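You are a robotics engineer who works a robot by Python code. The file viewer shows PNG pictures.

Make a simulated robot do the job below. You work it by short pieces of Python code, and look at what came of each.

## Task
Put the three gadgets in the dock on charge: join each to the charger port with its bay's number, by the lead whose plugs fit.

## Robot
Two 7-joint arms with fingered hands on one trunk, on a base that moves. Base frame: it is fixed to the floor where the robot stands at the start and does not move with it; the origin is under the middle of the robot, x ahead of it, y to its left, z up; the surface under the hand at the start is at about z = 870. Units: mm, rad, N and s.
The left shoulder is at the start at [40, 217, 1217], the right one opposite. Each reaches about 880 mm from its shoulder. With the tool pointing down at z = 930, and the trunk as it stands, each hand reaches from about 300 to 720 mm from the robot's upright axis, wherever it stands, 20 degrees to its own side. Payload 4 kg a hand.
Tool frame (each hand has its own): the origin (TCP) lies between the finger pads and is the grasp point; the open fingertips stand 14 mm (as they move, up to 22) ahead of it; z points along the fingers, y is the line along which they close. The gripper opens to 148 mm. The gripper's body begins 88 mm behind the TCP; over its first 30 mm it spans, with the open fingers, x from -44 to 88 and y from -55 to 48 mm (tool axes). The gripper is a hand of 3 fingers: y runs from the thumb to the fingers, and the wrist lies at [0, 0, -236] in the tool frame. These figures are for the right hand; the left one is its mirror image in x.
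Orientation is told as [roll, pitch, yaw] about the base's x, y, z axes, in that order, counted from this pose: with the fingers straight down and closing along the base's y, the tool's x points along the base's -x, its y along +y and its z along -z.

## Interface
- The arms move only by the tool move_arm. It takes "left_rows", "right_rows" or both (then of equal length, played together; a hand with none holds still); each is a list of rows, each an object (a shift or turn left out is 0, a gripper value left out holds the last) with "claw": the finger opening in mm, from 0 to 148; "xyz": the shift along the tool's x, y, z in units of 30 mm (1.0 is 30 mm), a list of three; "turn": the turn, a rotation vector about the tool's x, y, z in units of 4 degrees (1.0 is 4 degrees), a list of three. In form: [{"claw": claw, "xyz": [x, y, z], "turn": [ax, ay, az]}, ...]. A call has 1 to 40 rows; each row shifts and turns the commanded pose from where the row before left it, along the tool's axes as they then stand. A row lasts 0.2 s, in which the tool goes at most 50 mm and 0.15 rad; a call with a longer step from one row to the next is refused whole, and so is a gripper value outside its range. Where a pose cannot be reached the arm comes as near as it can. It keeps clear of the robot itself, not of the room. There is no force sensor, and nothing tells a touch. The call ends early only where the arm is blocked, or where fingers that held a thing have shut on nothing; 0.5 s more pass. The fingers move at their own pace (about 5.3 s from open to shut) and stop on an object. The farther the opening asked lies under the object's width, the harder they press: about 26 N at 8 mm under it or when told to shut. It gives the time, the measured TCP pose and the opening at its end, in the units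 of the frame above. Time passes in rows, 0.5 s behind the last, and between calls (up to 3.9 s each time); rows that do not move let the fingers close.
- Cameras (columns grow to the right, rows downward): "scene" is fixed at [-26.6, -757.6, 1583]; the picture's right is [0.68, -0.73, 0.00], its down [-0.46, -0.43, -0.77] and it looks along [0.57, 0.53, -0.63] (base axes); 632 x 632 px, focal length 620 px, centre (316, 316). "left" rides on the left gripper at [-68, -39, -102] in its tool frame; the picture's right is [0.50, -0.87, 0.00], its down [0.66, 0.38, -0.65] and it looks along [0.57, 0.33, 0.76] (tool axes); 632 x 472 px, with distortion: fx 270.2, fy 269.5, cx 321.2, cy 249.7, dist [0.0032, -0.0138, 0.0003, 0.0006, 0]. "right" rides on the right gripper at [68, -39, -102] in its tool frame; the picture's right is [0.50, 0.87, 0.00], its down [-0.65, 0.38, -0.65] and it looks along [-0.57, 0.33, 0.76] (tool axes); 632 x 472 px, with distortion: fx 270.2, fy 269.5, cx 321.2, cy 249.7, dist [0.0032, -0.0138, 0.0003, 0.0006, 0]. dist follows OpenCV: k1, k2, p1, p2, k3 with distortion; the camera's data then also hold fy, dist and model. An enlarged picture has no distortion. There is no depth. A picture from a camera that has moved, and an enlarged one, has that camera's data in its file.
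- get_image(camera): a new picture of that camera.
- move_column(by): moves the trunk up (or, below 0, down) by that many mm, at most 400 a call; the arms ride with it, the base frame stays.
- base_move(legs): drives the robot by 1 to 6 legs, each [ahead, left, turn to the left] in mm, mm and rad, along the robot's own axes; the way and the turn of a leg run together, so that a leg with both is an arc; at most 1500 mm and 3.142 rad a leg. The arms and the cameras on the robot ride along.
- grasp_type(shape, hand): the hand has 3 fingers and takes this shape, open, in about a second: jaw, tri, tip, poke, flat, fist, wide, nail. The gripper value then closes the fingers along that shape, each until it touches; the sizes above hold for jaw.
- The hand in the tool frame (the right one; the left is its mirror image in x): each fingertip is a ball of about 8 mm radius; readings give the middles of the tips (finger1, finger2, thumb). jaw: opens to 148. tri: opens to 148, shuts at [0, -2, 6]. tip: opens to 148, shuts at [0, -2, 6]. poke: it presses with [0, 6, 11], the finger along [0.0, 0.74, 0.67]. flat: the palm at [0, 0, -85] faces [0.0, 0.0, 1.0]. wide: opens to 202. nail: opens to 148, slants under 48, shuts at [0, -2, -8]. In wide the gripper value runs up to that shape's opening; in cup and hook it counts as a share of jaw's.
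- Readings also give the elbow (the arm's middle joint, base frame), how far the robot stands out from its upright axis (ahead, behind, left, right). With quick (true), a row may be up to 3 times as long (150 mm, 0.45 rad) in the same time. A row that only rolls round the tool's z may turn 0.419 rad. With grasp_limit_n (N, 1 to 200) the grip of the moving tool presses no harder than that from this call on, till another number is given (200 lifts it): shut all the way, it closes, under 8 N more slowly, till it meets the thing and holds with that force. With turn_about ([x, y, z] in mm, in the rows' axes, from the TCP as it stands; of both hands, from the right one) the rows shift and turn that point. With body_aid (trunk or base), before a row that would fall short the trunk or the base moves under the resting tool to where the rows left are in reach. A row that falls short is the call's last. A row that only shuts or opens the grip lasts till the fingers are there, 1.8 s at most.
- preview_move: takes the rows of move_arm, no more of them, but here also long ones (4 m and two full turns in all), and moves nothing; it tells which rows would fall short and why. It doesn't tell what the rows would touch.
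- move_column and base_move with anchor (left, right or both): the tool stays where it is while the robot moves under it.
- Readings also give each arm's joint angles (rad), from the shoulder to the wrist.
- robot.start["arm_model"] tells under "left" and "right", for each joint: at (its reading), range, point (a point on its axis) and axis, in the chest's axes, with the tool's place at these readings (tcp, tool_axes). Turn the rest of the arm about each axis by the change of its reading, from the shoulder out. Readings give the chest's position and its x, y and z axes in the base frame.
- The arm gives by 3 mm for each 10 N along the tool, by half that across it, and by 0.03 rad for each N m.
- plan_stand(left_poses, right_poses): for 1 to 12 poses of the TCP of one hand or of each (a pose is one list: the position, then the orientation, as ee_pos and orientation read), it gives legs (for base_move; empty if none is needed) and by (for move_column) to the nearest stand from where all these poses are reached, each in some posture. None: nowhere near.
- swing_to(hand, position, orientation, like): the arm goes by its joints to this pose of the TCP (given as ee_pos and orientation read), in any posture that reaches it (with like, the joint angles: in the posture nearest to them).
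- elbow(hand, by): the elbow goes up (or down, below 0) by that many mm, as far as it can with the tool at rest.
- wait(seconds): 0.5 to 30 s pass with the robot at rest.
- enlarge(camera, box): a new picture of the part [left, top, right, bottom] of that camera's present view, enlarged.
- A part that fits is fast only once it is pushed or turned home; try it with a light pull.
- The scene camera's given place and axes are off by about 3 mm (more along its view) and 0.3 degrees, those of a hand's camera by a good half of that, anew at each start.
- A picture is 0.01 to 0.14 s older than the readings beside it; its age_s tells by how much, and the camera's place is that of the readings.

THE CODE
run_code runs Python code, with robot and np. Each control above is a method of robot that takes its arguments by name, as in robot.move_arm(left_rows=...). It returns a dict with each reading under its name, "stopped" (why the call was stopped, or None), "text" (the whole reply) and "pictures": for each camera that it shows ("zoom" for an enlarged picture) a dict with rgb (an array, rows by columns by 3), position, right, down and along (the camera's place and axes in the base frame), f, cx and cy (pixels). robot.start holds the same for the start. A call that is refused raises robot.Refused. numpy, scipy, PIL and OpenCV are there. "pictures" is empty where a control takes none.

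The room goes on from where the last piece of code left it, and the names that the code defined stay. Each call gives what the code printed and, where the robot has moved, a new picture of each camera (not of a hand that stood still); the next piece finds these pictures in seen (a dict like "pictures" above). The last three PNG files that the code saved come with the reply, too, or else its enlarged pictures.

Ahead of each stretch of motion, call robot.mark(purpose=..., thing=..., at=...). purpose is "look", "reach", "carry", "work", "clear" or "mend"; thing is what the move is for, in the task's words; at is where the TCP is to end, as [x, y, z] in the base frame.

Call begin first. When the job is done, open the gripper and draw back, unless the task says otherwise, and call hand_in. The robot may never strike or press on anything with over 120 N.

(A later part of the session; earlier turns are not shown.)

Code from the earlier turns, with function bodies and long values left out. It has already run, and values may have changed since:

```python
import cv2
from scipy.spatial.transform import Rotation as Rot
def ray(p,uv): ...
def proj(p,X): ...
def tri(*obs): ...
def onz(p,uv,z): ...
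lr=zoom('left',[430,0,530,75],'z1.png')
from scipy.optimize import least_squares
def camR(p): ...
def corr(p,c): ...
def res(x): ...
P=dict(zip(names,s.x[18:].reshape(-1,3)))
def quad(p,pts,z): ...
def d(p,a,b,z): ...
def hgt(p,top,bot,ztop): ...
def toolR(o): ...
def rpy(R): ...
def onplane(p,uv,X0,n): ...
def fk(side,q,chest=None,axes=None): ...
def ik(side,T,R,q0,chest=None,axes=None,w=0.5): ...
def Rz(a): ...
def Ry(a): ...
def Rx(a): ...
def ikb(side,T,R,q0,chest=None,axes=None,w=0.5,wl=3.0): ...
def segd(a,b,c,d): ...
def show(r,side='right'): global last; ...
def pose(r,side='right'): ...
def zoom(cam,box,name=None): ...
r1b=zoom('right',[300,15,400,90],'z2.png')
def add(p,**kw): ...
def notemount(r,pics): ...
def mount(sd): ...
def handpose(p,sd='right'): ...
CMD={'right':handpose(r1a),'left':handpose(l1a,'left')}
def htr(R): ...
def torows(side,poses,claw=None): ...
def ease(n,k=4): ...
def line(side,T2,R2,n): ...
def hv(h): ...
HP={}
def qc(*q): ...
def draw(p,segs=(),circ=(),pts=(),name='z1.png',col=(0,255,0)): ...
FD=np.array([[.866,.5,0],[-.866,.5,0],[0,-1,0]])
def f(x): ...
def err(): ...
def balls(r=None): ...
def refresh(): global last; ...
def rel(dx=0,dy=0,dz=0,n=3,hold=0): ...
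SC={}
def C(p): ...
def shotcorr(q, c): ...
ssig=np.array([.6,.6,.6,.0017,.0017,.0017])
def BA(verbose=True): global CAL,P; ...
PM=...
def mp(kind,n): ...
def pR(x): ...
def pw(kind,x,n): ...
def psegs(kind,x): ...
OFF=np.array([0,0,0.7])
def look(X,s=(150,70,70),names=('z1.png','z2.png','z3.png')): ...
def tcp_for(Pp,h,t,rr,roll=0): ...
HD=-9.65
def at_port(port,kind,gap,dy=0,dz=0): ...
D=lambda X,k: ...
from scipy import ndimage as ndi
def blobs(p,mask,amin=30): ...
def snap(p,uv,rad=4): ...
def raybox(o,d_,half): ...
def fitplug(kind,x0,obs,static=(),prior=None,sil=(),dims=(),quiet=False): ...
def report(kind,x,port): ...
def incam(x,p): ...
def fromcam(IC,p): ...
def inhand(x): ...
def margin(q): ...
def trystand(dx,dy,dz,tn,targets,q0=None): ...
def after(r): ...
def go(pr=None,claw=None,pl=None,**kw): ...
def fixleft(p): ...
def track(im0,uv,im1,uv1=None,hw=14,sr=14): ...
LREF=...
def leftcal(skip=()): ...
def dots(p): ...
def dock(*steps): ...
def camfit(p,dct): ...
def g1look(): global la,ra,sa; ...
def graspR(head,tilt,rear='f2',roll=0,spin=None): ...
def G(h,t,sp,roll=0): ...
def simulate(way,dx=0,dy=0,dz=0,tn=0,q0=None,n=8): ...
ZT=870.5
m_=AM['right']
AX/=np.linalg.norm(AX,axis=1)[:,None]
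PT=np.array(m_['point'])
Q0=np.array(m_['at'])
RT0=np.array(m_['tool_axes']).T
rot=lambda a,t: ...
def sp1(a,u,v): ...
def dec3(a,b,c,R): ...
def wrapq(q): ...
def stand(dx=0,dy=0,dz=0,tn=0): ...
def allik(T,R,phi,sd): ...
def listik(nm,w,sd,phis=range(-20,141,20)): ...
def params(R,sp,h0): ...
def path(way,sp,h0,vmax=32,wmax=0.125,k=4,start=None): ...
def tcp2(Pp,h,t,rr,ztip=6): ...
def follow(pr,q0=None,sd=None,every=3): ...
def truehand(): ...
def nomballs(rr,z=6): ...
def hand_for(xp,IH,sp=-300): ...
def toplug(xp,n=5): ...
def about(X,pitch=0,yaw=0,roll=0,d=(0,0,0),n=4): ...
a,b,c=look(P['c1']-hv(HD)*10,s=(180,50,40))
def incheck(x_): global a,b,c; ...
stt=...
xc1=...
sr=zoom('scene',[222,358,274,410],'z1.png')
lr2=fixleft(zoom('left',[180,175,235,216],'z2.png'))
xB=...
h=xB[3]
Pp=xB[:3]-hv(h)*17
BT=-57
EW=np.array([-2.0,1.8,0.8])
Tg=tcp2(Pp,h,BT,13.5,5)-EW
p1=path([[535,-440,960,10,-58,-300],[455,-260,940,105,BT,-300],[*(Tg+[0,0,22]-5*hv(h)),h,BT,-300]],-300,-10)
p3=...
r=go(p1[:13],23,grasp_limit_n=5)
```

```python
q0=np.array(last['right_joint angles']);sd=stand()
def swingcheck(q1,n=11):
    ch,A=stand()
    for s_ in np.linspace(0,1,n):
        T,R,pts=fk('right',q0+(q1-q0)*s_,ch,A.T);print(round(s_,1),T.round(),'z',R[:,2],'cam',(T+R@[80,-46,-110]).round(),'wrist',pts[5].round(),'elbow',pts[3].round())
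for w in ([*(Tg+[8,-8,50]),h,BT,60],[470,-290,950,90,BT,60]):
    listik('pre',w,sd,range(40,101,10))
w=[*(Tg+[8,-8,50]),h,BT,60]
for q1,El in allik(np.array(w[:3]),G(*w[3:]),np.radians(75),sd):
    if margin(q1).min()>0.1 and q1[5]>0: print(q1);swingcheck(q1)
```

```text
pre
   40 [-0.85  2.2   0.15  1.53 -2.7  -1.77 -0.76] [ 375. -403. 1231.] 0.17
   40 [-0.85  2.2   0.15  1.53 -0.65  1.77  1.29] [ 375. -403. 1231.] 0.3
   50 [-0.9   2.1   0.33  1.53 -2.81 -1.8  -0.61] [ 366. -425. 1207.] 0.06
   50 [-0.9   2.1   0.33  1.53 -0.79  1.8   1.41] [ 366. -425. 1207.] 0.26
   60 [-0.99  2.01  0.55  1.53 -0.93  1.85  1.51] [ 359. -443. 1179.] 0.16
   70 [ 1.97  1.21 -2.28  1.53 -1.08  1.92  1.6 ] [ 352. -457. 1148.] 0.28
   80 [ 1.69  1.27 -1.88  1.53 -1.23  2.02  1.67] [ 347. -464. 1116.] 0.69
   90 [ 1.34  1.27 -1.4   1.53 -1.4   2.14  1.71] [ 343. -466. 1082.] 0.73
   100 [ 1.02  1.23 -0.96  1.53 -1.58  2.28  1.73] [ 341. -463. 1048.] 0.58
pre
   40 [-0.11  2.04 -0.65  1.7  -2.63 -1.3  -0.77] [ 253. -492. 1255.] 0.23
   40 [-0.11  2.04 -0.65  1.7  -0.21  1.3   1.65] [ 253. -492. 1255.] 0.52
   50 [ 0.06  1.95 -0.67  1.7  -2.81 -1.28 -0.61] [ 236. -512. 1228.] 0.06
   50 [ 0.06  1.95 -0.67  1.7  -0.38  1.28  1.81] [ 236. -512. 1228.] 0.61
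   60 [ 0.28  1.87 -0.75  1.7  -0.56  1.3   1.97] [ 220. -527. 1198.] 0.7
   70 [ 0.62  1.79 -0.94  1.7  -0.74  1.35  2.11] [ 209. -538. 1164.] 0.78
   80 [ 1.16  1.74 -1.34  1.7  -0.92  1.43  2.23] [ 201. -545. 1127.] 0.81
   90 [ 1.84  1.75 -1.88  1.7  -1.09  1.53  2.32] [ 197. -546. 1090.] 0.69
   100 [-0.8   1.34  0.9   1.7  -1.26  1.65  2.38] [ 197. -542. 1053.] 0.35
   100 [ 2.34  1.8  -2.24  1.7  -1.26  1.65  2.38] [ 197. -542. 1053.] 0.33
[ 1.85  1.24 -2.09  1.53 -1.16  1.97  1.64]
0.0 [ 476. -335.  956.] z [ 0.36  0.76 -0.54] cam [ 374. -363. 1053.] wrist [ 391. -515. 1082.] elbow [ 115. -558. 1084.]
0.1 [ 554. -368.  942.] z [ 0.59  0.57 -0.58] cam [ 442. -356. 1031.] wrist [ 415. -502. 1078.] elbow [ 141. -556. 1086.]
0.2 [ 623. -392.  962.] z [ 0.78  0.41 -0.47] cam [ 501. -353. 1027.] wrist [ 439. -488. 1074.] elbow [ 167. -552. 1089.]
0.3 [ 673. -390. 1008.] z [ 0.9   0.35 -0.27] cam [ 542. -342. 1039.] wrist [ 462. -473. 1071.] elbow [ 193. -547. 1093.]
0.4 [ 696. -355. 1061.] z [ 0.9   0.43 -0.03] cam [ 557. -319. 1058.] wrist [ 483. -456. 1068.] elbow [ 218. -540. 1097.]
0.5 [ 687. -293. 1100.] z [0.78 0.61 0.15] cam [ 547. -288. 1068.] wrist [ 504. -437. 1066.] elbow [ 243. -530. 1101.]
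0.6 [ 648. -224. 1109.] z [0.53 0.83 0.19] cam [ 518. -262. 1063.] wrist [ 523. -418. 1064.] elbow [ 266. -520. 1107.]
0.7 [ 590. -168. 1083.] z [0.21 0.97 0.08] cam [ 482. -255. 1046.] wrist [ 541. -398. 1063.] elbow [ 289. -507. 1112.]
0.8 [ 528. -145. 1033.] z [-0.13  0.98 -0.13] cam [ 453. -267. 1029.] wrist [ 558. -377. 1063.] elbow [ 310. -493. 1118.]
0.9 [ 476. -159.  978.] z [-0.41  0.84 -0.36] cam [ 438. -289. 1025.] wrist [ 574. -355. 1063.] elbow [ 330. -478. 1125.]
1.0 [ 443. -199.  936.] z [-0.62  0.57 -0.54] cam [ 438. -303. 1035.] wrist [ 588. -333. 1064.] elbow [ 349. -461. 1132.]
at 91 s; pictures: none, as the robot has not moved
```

```python
from scipy.optimize import minimize
ch,A=stand();Tgoal=Tg+[4,-4,22];Rgoal=G(h,BT,60)
def fkv(Q):
    n=len(Q);R=np.tile(np.eye(3),(n,1,1));t=np.zeros((n,3))
    for i in range(7):
        Ri=Rot.from_rotvec(np.outer(Q[:,i]-Q0[i],AX[i])).as_matrix();t=np.einsum('nij,nj->ni',R,PT[i]-Ri@PT[i])+t;R=R@Ri
    return ch+(R@np.array(m_['tcp'])+t)@A.T,A@R@RT0
def cost(q1):
    T,R=fkv(np.linspace(q0,q1,14));T=np.r_[T,[Tgoal]];Rs=Rot.from_matrix(np.r_[R,[Rgoal]])
    return np.linalg.norm(np.diff(T,axis=0),axis=1).sum()+100*(Rs[:-1].inv()*Rs[1:]).magnitude().sum()+(np.clip(950-T[:-1,2],0,None)**2).sum()
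bnd=[(-0.8,2.2),(1.0,2.3),(-2.2,0.6),(1.0,2.35),(-1.2,0.6),(0.5,2.0),(0,2.6)]
best=min((minimize(cost,np.array(s_),bounds=bnd,method='L-BFGS-B') for s_ in ([0,2,-.7,2,-.3,.8,1.8],[1,1.9,-1.4,2.1,-.6,.6,2.2],[-.4,2.2,-.5,2,.2,.6,1.5])),key=lambda s:s.fun)
print(best.fun,best.x);swingcheck(best.x)
```

```text
737.6977405337846 [-0.8   1.39  0.35  2.07  0.6   0.5   1.09]
0.0 [ 476. -335.  956.] z [ 0.36  0.76 -0.54] cam [ 374. -363. 1053.] wrist [ 391. -515. 1082.] elbow [ 115. -558. 1084.]
0.1 [ 511. -347.  953.] z [ 0.44  0.63 -0.64] cam [ 405. -348. 1050.] wrist [ 407. -495. 1104.] elbow [ 135. -557. 1118.]
0.2 [ 547. -343.  953.] z [ 0.52  0.53 -0.67] cam [ 436. -328. 1043.] wrist [ 426. -467. 1112.] elbow [ 161. -553. 1140.]
0.3 [ 581. -323.  953.] z [ 0.58  0.48 -0.65] cam [ 463. -301. 1033.] wrist [ 443. -437. 1108.] elbow [ 190. -546. 1150.]
0.4 [ 606. -291.  953.] z [ 0.63  0.49 -0.6 ] cam [ 482. -271. 1021.] wrist [ 457. -408. 1093.] elbow [ 216. -538. 1149.]
0.5 [ 621. -253.  951.] z [ 0.66  0.55 -0.51] cam [ 490. -241. 1009.] wrist [ 464. -382. 1070.] elbow [ 237. -531. 1137.]
0.6 [ 623. -217.  949.] z [ 0.67  0.62 -0.4 ] cam [ 488. -216.  998.] wrist [ 464. -364. 1043.] elbow [ 250. -527. 1118.]
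0.7 [ 613. -188.  950.] z [ 0.66  0.7  -0.28] cam [ 476. -200.  990.] wrist [ 458. -353. 1015.] elbow [ 254. -525. 1096.]
0.8 [ 594. -171.  953.] z [ 0.63  0.76 -0.15] cam [ 456. -195.  984.] wrist [ 445. -351.  989.] elbow [ 247. -527. 1075.]
0.9 [ 567. -167.  958.] z [ 0.59  0.81 -0.04] cam [ 429. -201.  980.] wrist [ 428. -357.  966.] elbow [ 230. -532. 1058.]
1.0 [ 532. -172.  963.] z [0.53 0.84 0.05] cam [ 397. -217.  977.] wrist [ 407. -371.  950.] elbow [ 206. -538. 1049.]
at 91 s; pictures: none, as the robot has not moved
```

```python
import time
end=[*Tgoal,h,BT,-300];ok=[]
for hv_,tv in [(65,-57),(55,-45),(45,-57),(45,-40),(60,-25),(35,-50),(25,-57),(80,-15),(30,-30)]:
    pr=path([[460,-250,960,hv_,tv,-300],end],-300,65);t0=time.time()
    t=robot.preview_move(right_rows=torows('right',pr))['text'];print(hv_,tv,len(pr),t[:130].split('\n')[0],round(time.time()-t0,1))
```

```text
65 -57 17 right hand would fall short: row 11, 12, 13, 14, 15 (row 11: joint 3, 5 at its end (1 is at the shoulder); short by 3.0 mm and 0.0 0.2
55 -45 18 right hand would fall short: row 15, 16, 17 (row 15: joint 5 at its end (1 is at the shoulder); short by 3.0 mm and 0.105 rad; ano 0.2
45 -57 20 every row is in reach 0.2
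45 -40 21 right hand would fall short: row 17, 18, 19, 20 (row 17: joint 5 at its end (1 is at the shoulder); short by 3.0 mm and 0.105 rad; 0.7
60 -25 20 right hand would fall short: row 17, 18, 19 (row 17: joint 5 at its end (1 is at the shoulder); short by 4.0 mm and 0.122 rad; ano 0.2
35 -50 23 right hand would fall short: row 7 (row 7: joint 4 at its end (1 is at the shoulder); short by 20.0 mm and 0.035 rad; another post 0.3
25 -57 25 right hand would fall short: row 7, 8, 19, 20, 21, 22, 23, 24 (row 7: joint 4 at its end (1 is at the shoulder); short by 16.0 mm  0.2
80 -15 20 right hand would fall short: row 17, 18, 19 (row 17: joint 5 at its end (1 is at the shoulder); short by 5.0 mm and 0.105 rad; ano 0.2
30 -30 25 right hand would fall short: row 22, 23, 24 (row 22: joint 5 at its end (1 is at the shoulder); short by 3.0 mm and 0.105 rad; ano 0.3
at 91 s; pictures: scene
```

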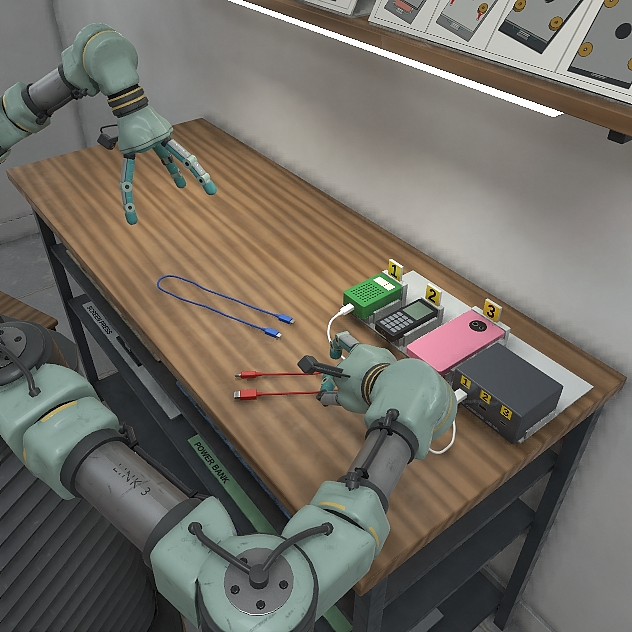

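```python
pr=path([[460,-250,960,45,-57,-300],end],-300,65)
print(robot.preview_move(right_rows=torows('right',pr+[(Tg,G(h,BT,-300))]+p3[1::2]))['text'])
r=go(pr,23)
leftcal();a,b,c=look(Pp+[0,0,10],s=(220,70,70))
```

```text
right hand would fall short: row 32 (row 32: joint 7 at its end (1 is at the shoulder); short by 5.0 mm and 0.035 rad; another posture of the arm reaches the last pose; with body_aid the robot looks for a place from which the rows are in reach)
right fingertips at the last pose, as now bent (base frame): [[627.0, -295.0, 928.0], [608.0, -307.0, 904.0], [614.0, -276.0, 903.0]]
stopped None t 96.7
  ee_pos [439.7, -191.1, 908.8]
  orientation [0.656, 0.811, 0.063]
  opening 23.3
  fingertips [[16.5, 9.9, 5.8], [-16.2, 9.1, 5.1], [0.0, -18.8, 5.9]]
  joint angles [-0.866, 2.335, -0.042, 1.583, -0.433, 1.655, 1.129]
  elbow [392.1, -366.0, 1244.2]
 cmd [ 439.17 -194.66  908.07] [-150.28  -24.79  -53.13] cam-based [ 439.9  -192.32  908.87] [-150.63  -24.63  -53.09] err [0.73 2.35 0.81]
leftcal ['g2', 'g3', 's2', 's3', 'wall', 'key'] [-0.02  0.11  0.35  0.36 -0.16  0.09] 2.4
at 97 s; pictures: scene, right, z1.png, z2.png, z3.png
```

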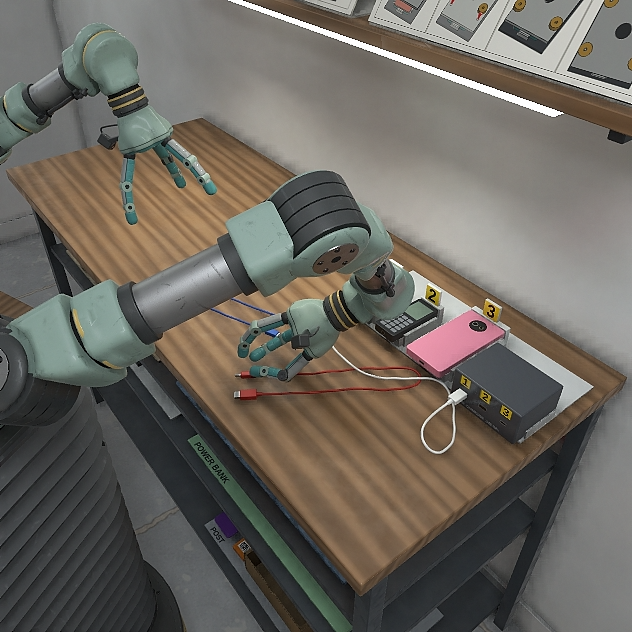

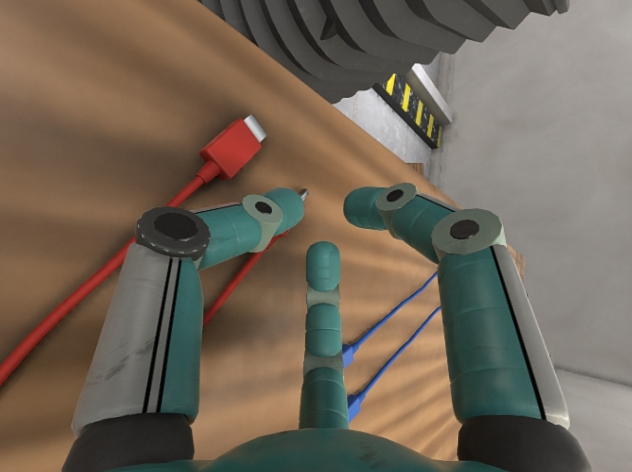

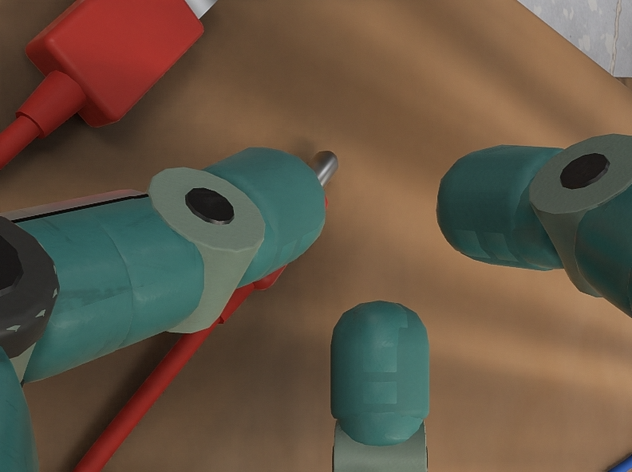

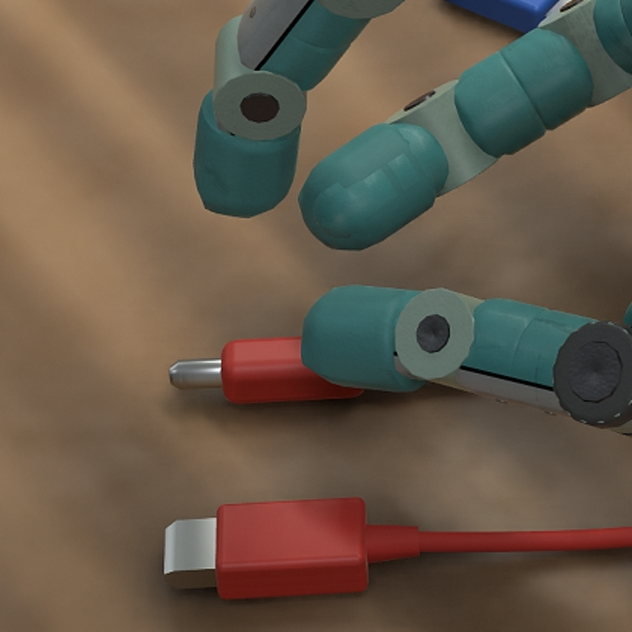

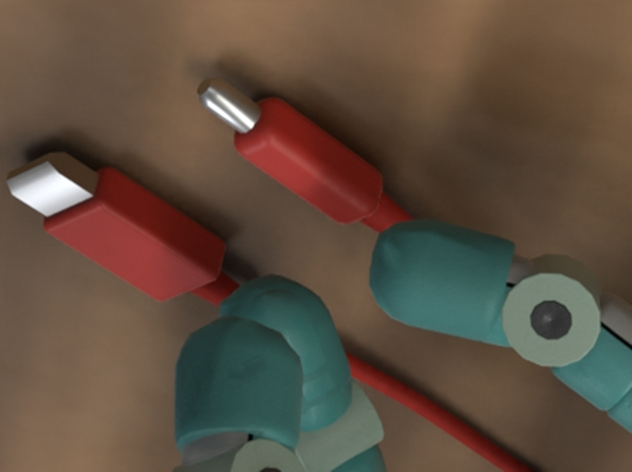

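```python
def avghand():
    T1,R1=pose(last);T2,R2=HP['right'];return (T1+T2)/2,Rot.from_matrix(np.array([R1,R2])).mean().as_matrix()
T,R=avghand();bl=[T+R@(FD[i]*19.3+[0,0,6]+OFF) for i in range(3)]
print([pR(xB).T@(b_-xB[:3]) for b_ in bl])
for p,nm in ((b,'z2.png'),(c,'z3.png')): draw(p,segs=psegs('B',xB),circ=[(b_,8) for b_ in bl],name=nm)
for via in ([[470,-225,925,100,BT,-300],[555,-280,920,10,BT,-300]],[[490,-240,925,100,BT,-300],[570,-284,920,15,BT,-300]],[[480,-235,930,70,BT,-300],[560,-282,920,0,BT,-300]],[[480,-235,930,100,-50,-300],[565,-282,920,15,-50,-300]]):
    p3=path(via+[[600,-292,912,-10,BT,-300],[628,-297,912,-10,BT,-300]],-300,h,start=(Tg,G(h,BT,-300)),vmax=18,wmax=0.11)
    print(len(p3),robot.preview_move(right_rows=torows('right',[(Tg,G(h,BT,-300))]+p3))['text'][:150].split('\n')[0])
listik('g2',[615,-295,912,-10,BT,60],stand())
```

```text
[array([-8.97, -1.33, 45.68]), array([-24.74, -18.62,  21.8 ]), array([-24.57,  14.8 ,  20.9 ])]
29 every row is in reach
29 every row is in reach
29 every row is in reach
29 every row is in reach
g2
   20 [-0.69  2.46 -0.22  2.28  0.44 -1.2  -2.17] [ 372. -344. 1303.] 0.11
   40 [-0.64  2.19 -0.04  2.28  0.59 -1.27 -2.53] [ 346. -420. 1257.] 0.23
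   60 [-0.69  1.92  0.22  2.28  0.73 -1.39 -2.86] [ 319. -476. 1188.] 0.23
   80 [ 1.66  1.45 -1.92  2.28  0.83 -1.55 -3.14] [ 296. -503. 1102.] 0.23
   100 [ 0.3   1.3  -0.36  2.28  0.9  -1.71  2.89] [ 278. -499. 1011.] 0.23
   120 [ 0.17  1.03 -0.02  2.28  0.94 -1.88  2.64] [ 267. -464.  926.] 0.23
   140 [ 0.2   0.76  0.17  2.28  0.94 -2.03  2.39] [ 266. -403.  856.] 0.23
   140 [ 0.2   0.76  0.17  2.28  2.73  2.03 -2.1 ] [ 266. -403.  856.] 0.13
at 97 s; pictures: scene, z2.png, z3.png
```

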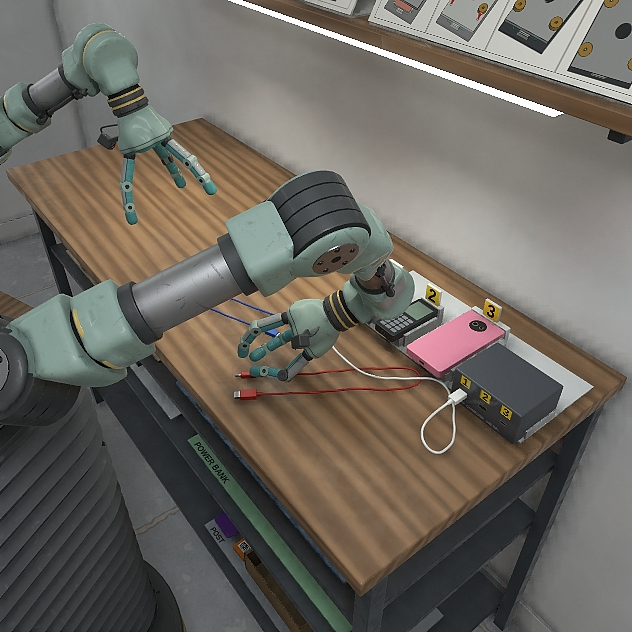

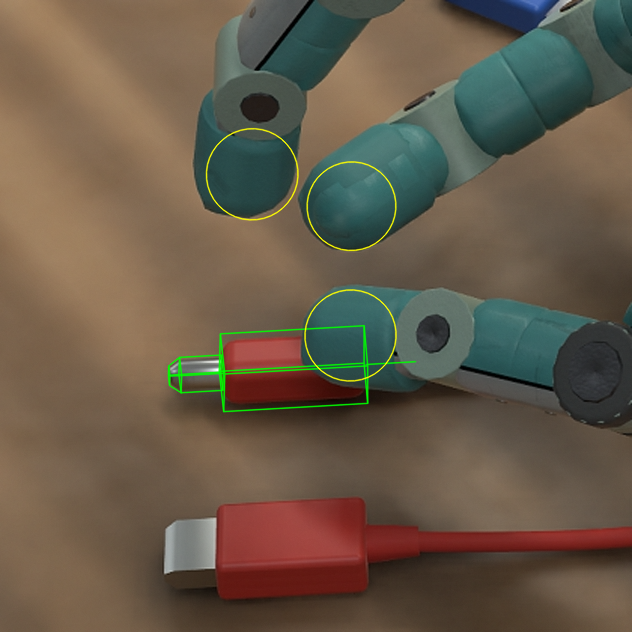

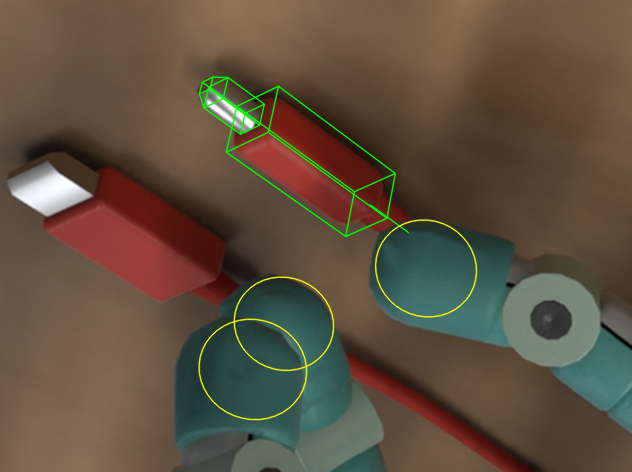

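```python
T0=CMD['right'][0];Tg=T0+5.1*hv(h)+1.4*hv(h+90)+[0,0,-22.6]
pr=path([[*(Tg+[0,0,11]),h,BT,-300,0.3],[*(Tg+[0,0,2.4]),h,BT,-300,0.3]],-300,h,vmax=7,k=3);n1=len(pr)
R=pr[-1][1];pr+=[(Tg+[0,0,z_],R) for z_ in (2.0,1.2,0.4,0,0,0)]
r=go(pr,[19]*(n1+1)+[6]*5,grasp_limit_n=5);print(r['chest axes'][2])
T,R=avghand();print([pR(xB).T@(T+R@(np.array(t)+OFF)-xB[:3]) for t in last['right_fingertips']]);a,b,c=look(Pp,s=(160,60,60))
```

```text
stopped None t 99.7
  ee_pos [434.9, -189.4, 886.4]
  orientation [0.656, 0.812, 0.062]
  opening 9.8
  fingertips [[8.1, 5.1, 4.1], [-11.0, 8.2, 5.9], [-0.5, -11.7, 5.6]]
  joint angles [-0.923, 2.33, -0.023, 1.59, -0.407, 1.597, 1.127]
  elbow [399.9, -366.1, 1231.3]
 cmd [ 434.48 -192.22  885.47] [-150.32  -25.08  -53.04] cam-based [ 435.76 -190.58  887.25] [-150.76  -24.52  -52.95] err [1.28 1.65 1.79]
[0.0049, -0.0002, 1.0]
[array([-11.28,  -0.64,  16.5 ]), array([-17.98, -13.2 ,   3.27]), array([-18.56,   9.27,   2.1 ])]
at 100 s; pictures: scene, right, z1.png, z2.png, z3.png
```

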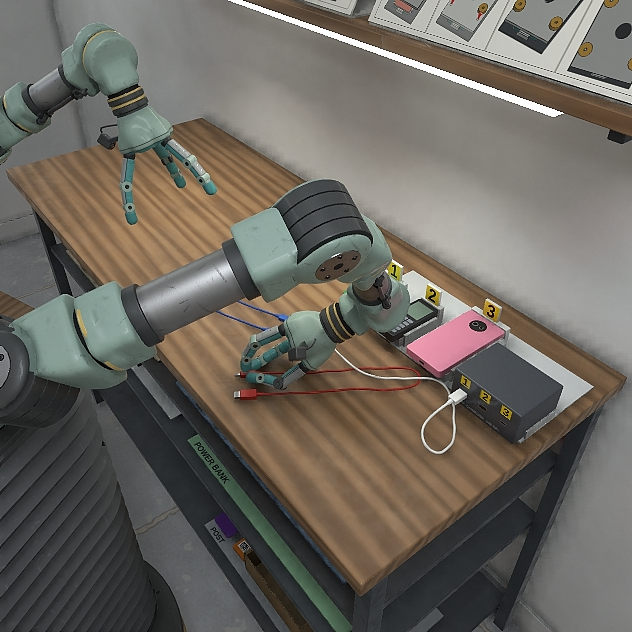

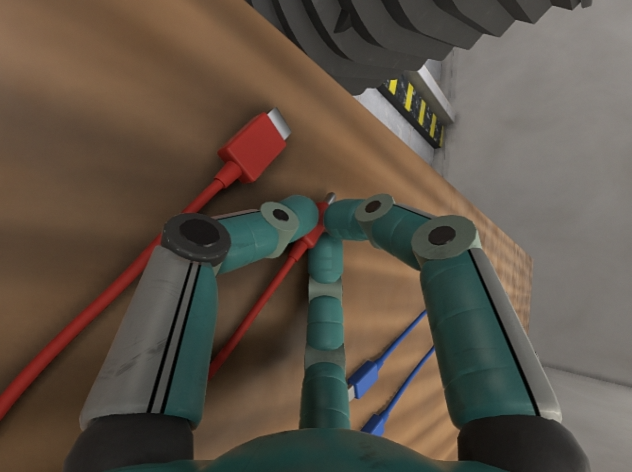

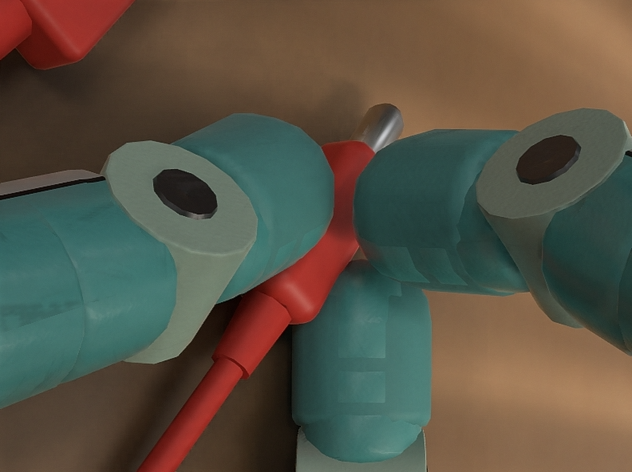

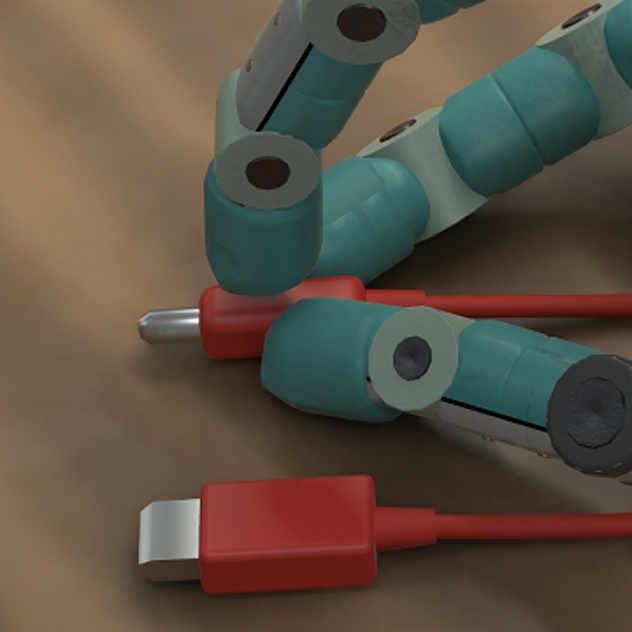

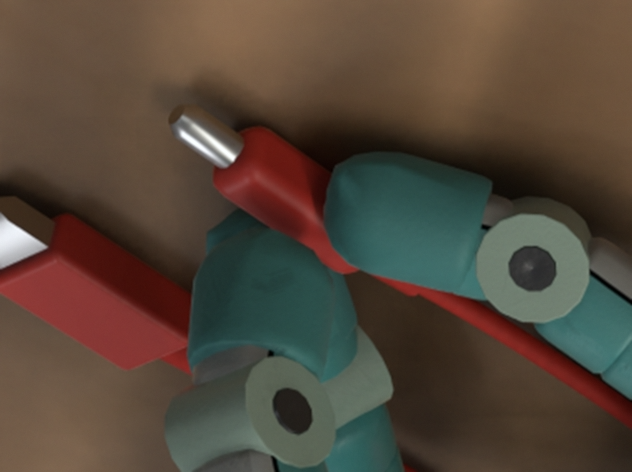

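```python
EW=np.array([0.4,2.4,0.9])
x=xB.copy();x[:3]+=-1.2*hv(h+90);x[4:]=0
IH=inhand(x);w=hand_for(at_port('g2','B',14),IH);print(w)
w1=hand_for(at_port('g2','B',55,dy=6,dz=6),IH);w1[3]+=18
robot.mark(purpose='carry',thing="red lead's barrel plug",at=w[:3].round().tolist())
T0=CMD['right'][0]
pr=path([[*(T0+[2,-1,18]),h-1,BT,-300],[475,-222,922,95,BT,-300],w1,w],-300,h,vmax=16,wmax=0.11,k=5);print(len(pr))
r=go(pr);print(r['chest axes'][2])
leftcal();a,b,c=look(P['g2']-hv(HD)*14,s=(200,55,45))
```

```text
[ 594.19 -292.01  910.63   -9.65  -57.   -300.      0.3 ]
29
stopped None t 106.5
  ee_pos [594.1, -291.6, 912.7]
  orientation [0.655, 0.818, -2.501]
  opening 9.8
  fingertips [[8.1, 5.1, 4.1], [-10.4, 6.9, 5.4], [-0.5, -11.7, 5.6]]
  joint angles [-0.67, 2.459, -0.25, 2.381, 2.857, 1.306, 0.304]
  elbow [366.4, -344.5, 1308.4]
 cmd [ 594.19 -292.01  910.63] [ 62.85 -25.08 -53.04] cam-based [ 594.36 -290.14  912.94] [ 62.74 -25.06 -53.2 ] err [0.16 1.87 2.32]
[0.0047, 0.0, 1.0]
leftcal ['g2', 's2', 's3', 'wall', 'key'] [ 0.    0.17 -0.14 -0.33  0.17 -0.11] 0.3
at 106 s; pictures: scene, right, z1.png, z2.png, z3.png
```

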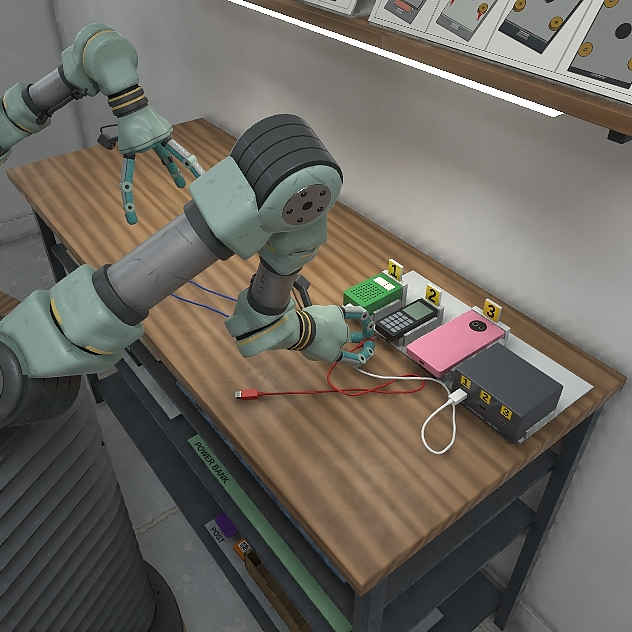

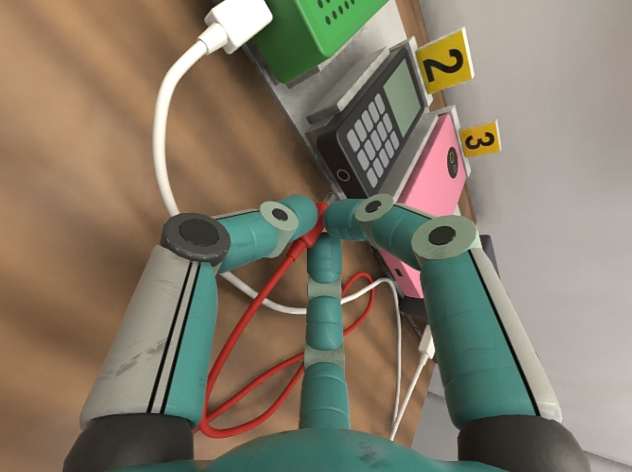

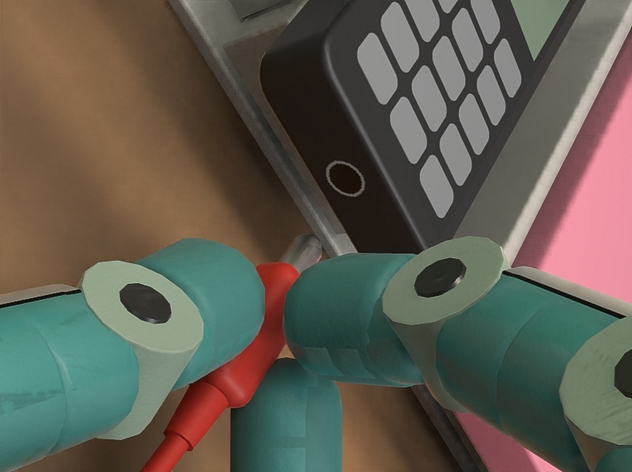

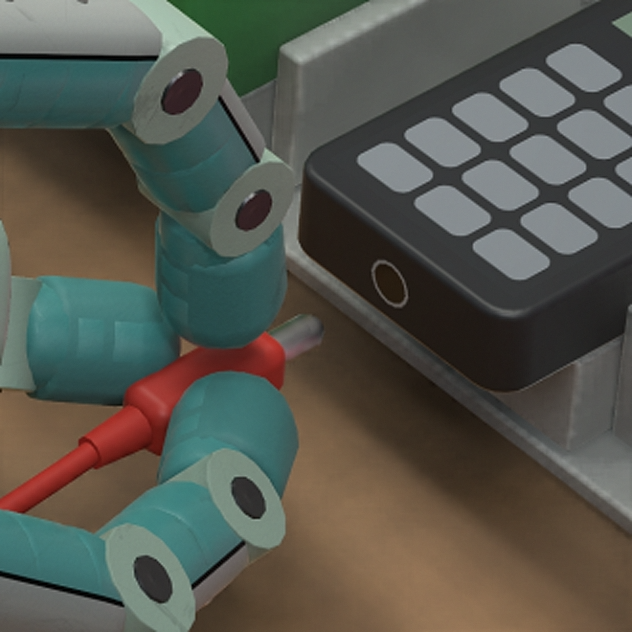

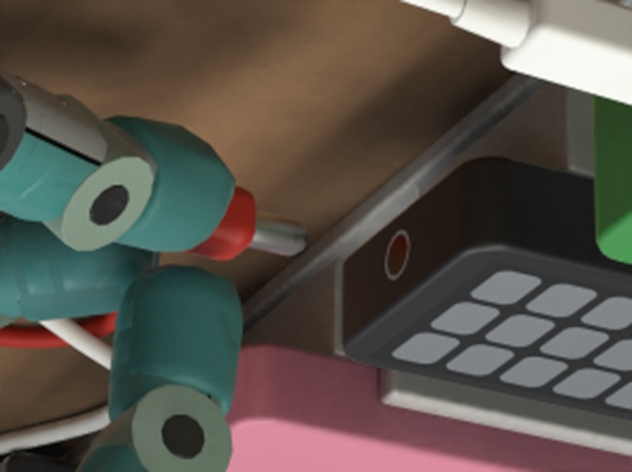

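```python
def keyc(p,uv):
    g=cv2.GaussianBlur(p['rgb'],(0,0),1).mean(2);v=g[int(uv[1]),int(uv[0])];lab,_=ndi.label(g>0.74*v);ys,xs=np.nonzero(lab==lab[int(uv[1]),int(uv[0])]);return (xs.mean()+.5,ys.mean()+.5)
KS=dict(k00=((394,167),(505,287),(379,68)),k10=((452,210),(464,319),(409,130)),k20=((511,254),(425,347),(437,185)),k01=((442,142),(559,300),(400,37)),k11=((500,184),(519,330),(429,98)),k21=((559,228),(479,359),(456,154)),k22=((606,203),(533,370),(474,124)))
for k,(us,ul,ur) in KS.items():
    P[k],e=tri((C(b),keyc(b,us)),(C(c),keyc(c,ul)));print(k,D(P[k],'g2'),e)
print(tri((C(b),(389.5,284)),(C(c),(397.5,254.5))),P['g2'])
stt={k:keyc(a,v[2]) for k,v in KS.items()};stt['g2']=(345,179)
import inspect
def fitpin(x0,pins,sil,obs,static):
    # the barrel plug: outline of the pin and of the body
    m=PM['B'];pins=[(p,[snap(p,uv,3) for uv in pts]) for p,pts in pins];sil=[(p,[snap(p,uv) for uv in pts]) for p,pts in sil];sh=static[0]['shot']
    def f(x):
        SC[sh]=x[6:12]*ssig*1.3;Rp=pR(x);o=[]
        for p,pts in pins:
            q=C(p)
            for uv in pts:
                a_,d_=ray(q,uv);nn=np.cross(d_,Rp[:,0]);o.append([(abs(nn@(x[:3]-a_))/np.linalg.norm(nn)-x[12])/(0.08 if p['cam']=='right' else 0.15)])
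        c0=pw('B',x,[-m['L']/2,0,0]);half=np.array([m['L'],m['W'],m['H']])/2-m['r']
        for p,pts in sil:
            q=C(p)
            for uv in pts:
                a_,d_=ray(q,uv);o.append([(raybox(Rp.T@(a_-c0),Rp.T@d_,half)-m['r'])/(0.08 if p['cam']=='right' else 0.15)])
        for p,uv in obs:
            X=pw('B',x,'rel');o.append((proj(C(p),X)-uv)/(0.3*p['f']/np.linalg.norm(X-p['position'])))
        f.n=sum(map(len,o));q=C(static[0])
        for n,uv in static[1].items(): o.append((proj(q,P[n])-uv)/1.0)
        return np.concatenate(o+[x[6:12],[(x[5]-x0[5])/6,(x[12]-2.5)/0.2]])
    s=least_squares(f,np.r_[x0,np.zeros(6),2.5],jac='3-point');f(s.x)
    print('plug',s.x[:6],'pin r',s.x[12].round(2),'sd',np.sqrt(np.diag(np.linalg.inv(s.jac.T@s.jac)))[:6],round(s.cost,1),s.fun[:f.n].round(1),s.x[6:12]);return s.x[:6]
x=fitpin(at_port('g2','B',14),[(a,[(290,248),(313,259)]),(b,[(292,320),(305,349)]),(c,[(275,222),(272,251)])],
   [(a,[(274,358),(260,381),(275,263),(293,267),(240,406)]),(b,[(160,369),(185,356),(126,395),(272,336),(284,368)]),(c,[(255,210),(242,189),(205,255),(225,259)])],[(a,(178,440)),(b,(90,451))],(a,stt))
report('B',x,'g2')
for p,nm in ((a,'z1.png'),(b,'z2.png'),(c,'z3.png')): draw(p,segs=psegs('B',x)[:12]+[(pw('B',x,'rel'),pw('B',x,[25,0,0]))],pts=[P[k] for k in stt]+[pw('B',x,'tip')],name=nm)
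```

```text
k00 [11.76 12.5   8.08] [0.01, 0.01]
k10 [11.79 -0.1   8.06] [0.01, 0.01]
k20 [ 11.83 -12.69   8.05] [0.01, 0.01]
k01 [21.42 12.53  8.08] [0.02, 0.02]
k11 [21.44 -0.06  8.07] [0.02, 0.02]
k21 [ 21.48 -12.66   8.05] [0.02, 0.02]
k22 [ 30.94 -12.31   8.17] [0.11, 0.11]
(array([ 637.35, -297.66,  900.75]), [0.02, 0.02]) [ 637.36 -297.64  900.84]
plug [ 612.69 -294.68  901.61   -8.4    -1.19    2.09] pin r 2.37 sd [0.09 0.07 0.06 0.23 0.31 2.88] 26.4 [ 0.8 -1.6  1.3  1.7 -3.8  1.9  2.4 -1.2  0.1 -0.7 -0.7 -1.2 -0.2 -0.2  0.1  0.3 -0.4  0.7 -0.9 -1.1 -0.3  0.5  0.4  1.9] [-0.78 -1.76  0.86  0.07  0.91  1.09]
tip-port (ahead,left,up) [-15.32  -1.01   0.97] yaw 1.25 pitch(down+) -1.19 roll 2.09
at 106 s; pictures: z1.png, z2.png, z3.png
```

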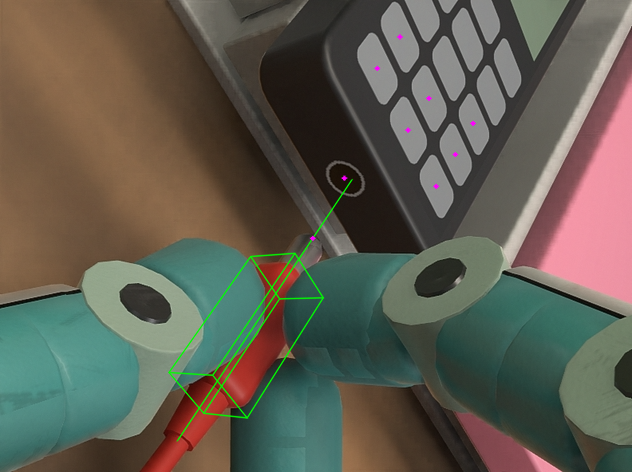

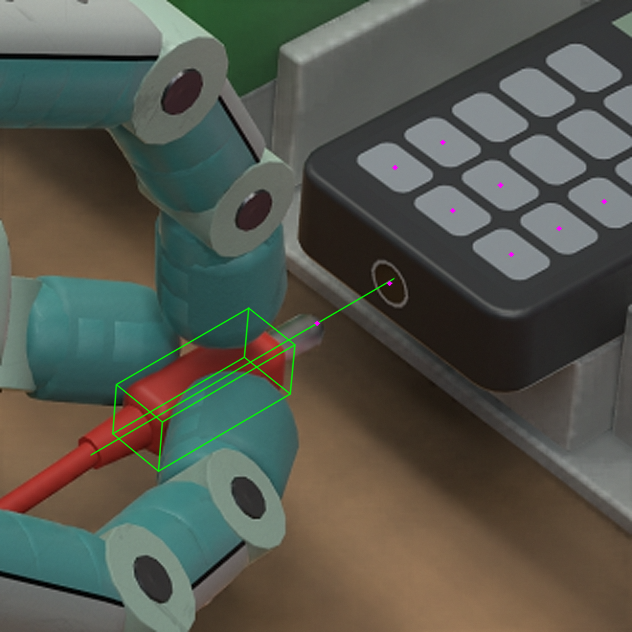

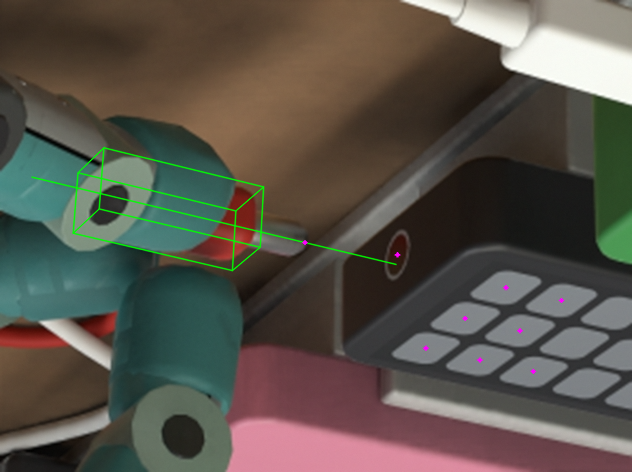

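```python
x[5]=0;IC=incam(x,a);IH=inhand(x)
pr=toplug(at_port('g2','B',2));T,R=pr[-1]
print(robot.preview_move(right_rows=torows('right',pr+[(T+hv(HD)*k-[0,0,k/8],R) for k in range(2,22,2)]))['text'])
r=go(pr);print(r['chest axes'][2])
leftcal(('g2','key'));a,b,c=look(P['g2']-hv(HD)*10,s=(200,55,45))
```

```text
every row is in reach
right fingertips at the last pose, as now bent (base frame): [[635.0, -296.0, 915.0], [626.0, -306.0, 901.0], [630.0, -284.0, 901.0]]
stopped None t 107.6
  ee_pos [605.7, -292.0, 912.3]
  orientation [0.639, 0.819, -2.524]
  opening 9.8
  fingertips [[8.1, 5.1, 4.1], [-10.4, 6.9, 5.4], [-0.5, -11.7, 5.6]]
  joint angles [-0.712, 2.557, -0.293, 2.339, 2.848, 1.243, 0.468]
  elbow [378.9, -311.2, 1314.1]
 cmd [ 607.84 -292.68  910.24] [ 61.08 -24.69 -51.8 ] cam-based [ 604.38 -292.68  911.42] [ 61.7  -25.24 -52.57] err [-3.46  0.01  1.18]
!! right hand out of reach, approached as far as the arm can: row 5 (row 5: joint 2, 5 at its end (1 is at the shoulder); short by 3.0 mm and 0.017 rad)
[0.0048, -0.0001, 1.0]
leftcal ['s2', 's3', 'wall'] [-0.07 -0.1   0.19  0.1   0.03  0.06] 0.1
at 108 s; pictures: scene, right, z1.png, z2.png, z3.png
```

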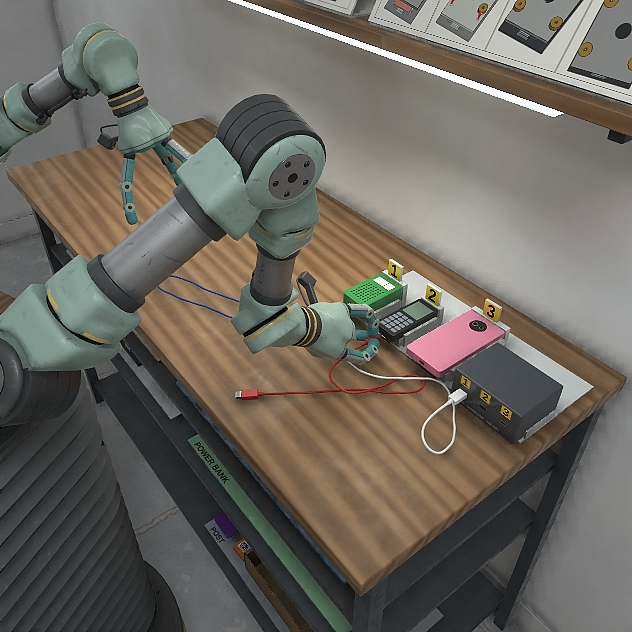

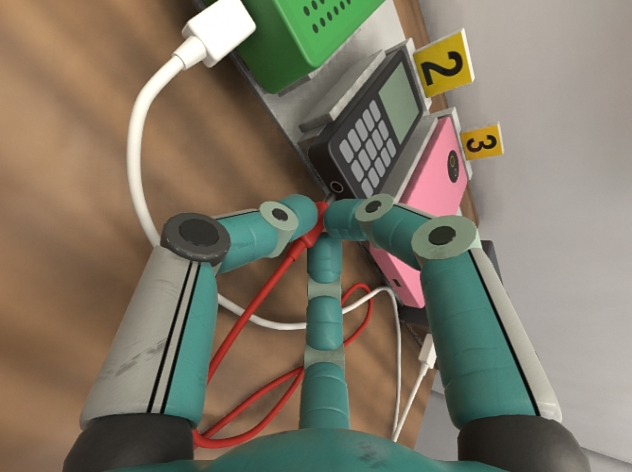

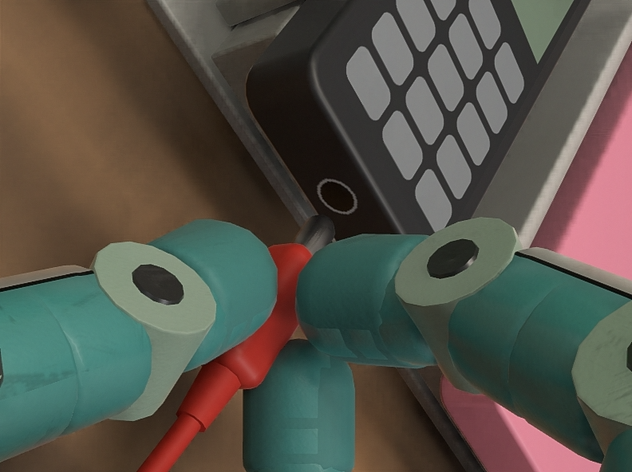

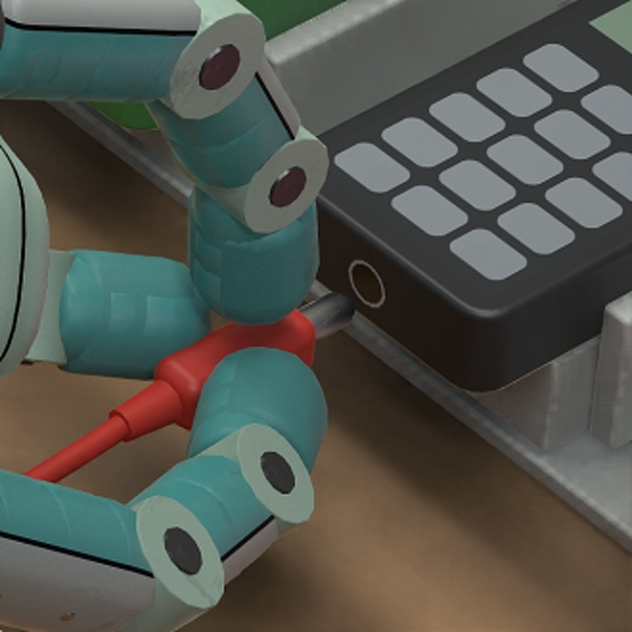

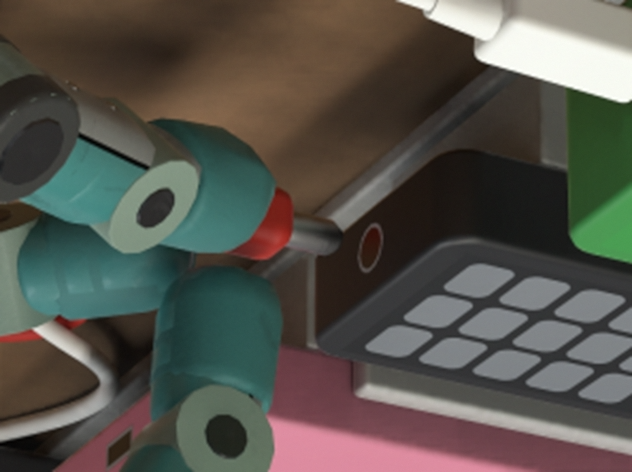

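```python
def bestbranch(T,R,sd,qref,tol=1.0,phis=range(-30,131,5)):
    o=[]
    for ph in phis:
        for q,El in allik(T,R,np.radians(ph),sd):
            if np.sign(q[5])==np.sign(qref[5]) and np.abs(q-qref)[[0,2,4]].max()<tol: o.append((margin(q).min(),ph,q))
    return max(o,key=lambda t:t[0]) if o else None
qn=np.array(last['right_joint angles']);Tf=np.array([625,-295,910.])
for rl in (0,10,20,30): print('roll',rl,bestbranch(Tf,G(-11,-56,60,rl),stand(),qn))
for o in [(0,0,-60,0),(0,0,60,0),(0,0,0,.2),(0,60,0,0),(0,-60,0,0),(-50,0,0,0),(0,60,0,.2)]: print(o,bestbranch(Tf,G(-11,-56,60,0),stand(*o),qn))
```

```text
roll 0 (np.float64(0.05708009208910747), 130, array([ 0.21,  0.9 ,  0.05,  2.24,  2.81,  1.96, -1.9 ]))
roll 10 (np.float64(0.07848388476554469), 15, array([-0.7 ,  2.49, -0.31,  2.23,  2.78,  1.09,  0.66]))
roll 20 (np.float64(0.19146572215685964), 20, array([-0.65,  2.37, -0.32,  2.22,  2.64,  1.05,  0.79]))
roll 30 (np.float64(0.3049237135157794), 25, array([-0.6 ,  2.26, -0.35,  2.2 ,  2.5 ,  1.02,  0.93]))
(0, 0, -60, 0) (np.float64(-0.1522293531699055), 10, array([-0.56,  2.67, -0.36,  2.26,  3.01,  0.94,  0.56]))
(0, 0, 60, 0) (np.float64(0.07614411857361114), 130, array([ 0.09,  0.81,  0.05,  2.18,  2.79,  1.75, -1.8 ]))
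(0, 0, 0, 0.2) (np.float64(0.09519344676976971), 5, array([-0.61,  2.47, -0.62,  2.34,  2.73,  1.22,  0.6 ]))
(0, 60, 0, 0) (np.float64(0.07708953610282698), 10, array([-0.67,  2.49, -0.44,  2.18,  2.77,  1.02,  0.58]))
(0, -60, 0, 0) (np.float64(-0.19987825886861588), 10, array([-0.81,  2.72, -0.15,  2.26,  3.06,  1.19,  0.52]))
(-50, 0, 0, 0) (np.float64(-0.1080699389621591), 5, array([-0.81,  2.67, -0.29,  2.05,  2.97,  0.93,  0.68]))
(0, 60, 0, 0.2) (np.float64(0.22150045070382918), 10, array([-0.42,  2.33, -0.81,  2.26,  2.64,  1.09,  0.56]))
at 108 s; pictures: none, as the robot has not moved
```

```python
def g2stat(p):
    q=C(p);return {k:keyc(p,proj(q,P[k])) for k in ('k00','k10','k01','k11','k21','k22')}
stt=g2stat(a);stt['g2']=(337,196.5);camfit(a,stt);x=fromcam(IC,a);report('B',x,'g2')
Rn=pR(x)@IH[1].T;CMD['right']=(x[:3]-Rn@IH[0]-EW,Rn);print(CMD['right'][0])
xt=at_port('g2','B',3);xt[5]=20
R1=pR(xt);pr=[]
for s_ in ease(6):
    xs=x+(xt-x)*s_;R=pR(xs)@IH[1].T;pr.append((xs[:3]-R@IH[0]-EW,R))
r=go(pr);print(r['chest axes'][2])
leftcal(('g2','key'));a,b,c=look(P['g2']-hv(HD)*10,s=(200,55,45))
```

```text
camfit 7 1.5 [ 0.36 -0.49  0.58]
tip-port (ahead,left,up) [-4.3  -1.21 -0.82] yaw 0.35 pitch(down+) -0.83 roll 0.39
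[ 605.18 -293.7   909.02]
stopped None t 109.4
  ee_pos [606.2, -294.0, 910.2]
  orientation [0.155, 1.004, -2.913]
  opening 9.8
  fingertips [[8.1, 5.1, 4.1], [-11.7, 7.6, 6.0], [-0.5, -11.7, 5.6]]
  joint angles [-0.525, 2.243, -0.321, 2.304, 2.71, 1.065, 0.572]
  elbow [328.6, -418.4, 1283.6]
 cmd [ 606.24 -296.13  910.43] [ 56.02 -43.31 -42.88] cam-based [ 606.28 -295.78  911.14] [ 56.02 -43.57 -42.92] err [0.04 0.35 0.71]
[0.0046, -0.0003, 1.0]
leftcal ['s2', 's3', 'wall'] [ 0.39  0.08 -0.3  -0.12  0.17 -0.06] 1.1
at 109 s; pictures: scene, right, z1.png, z2.png, z3.png
```

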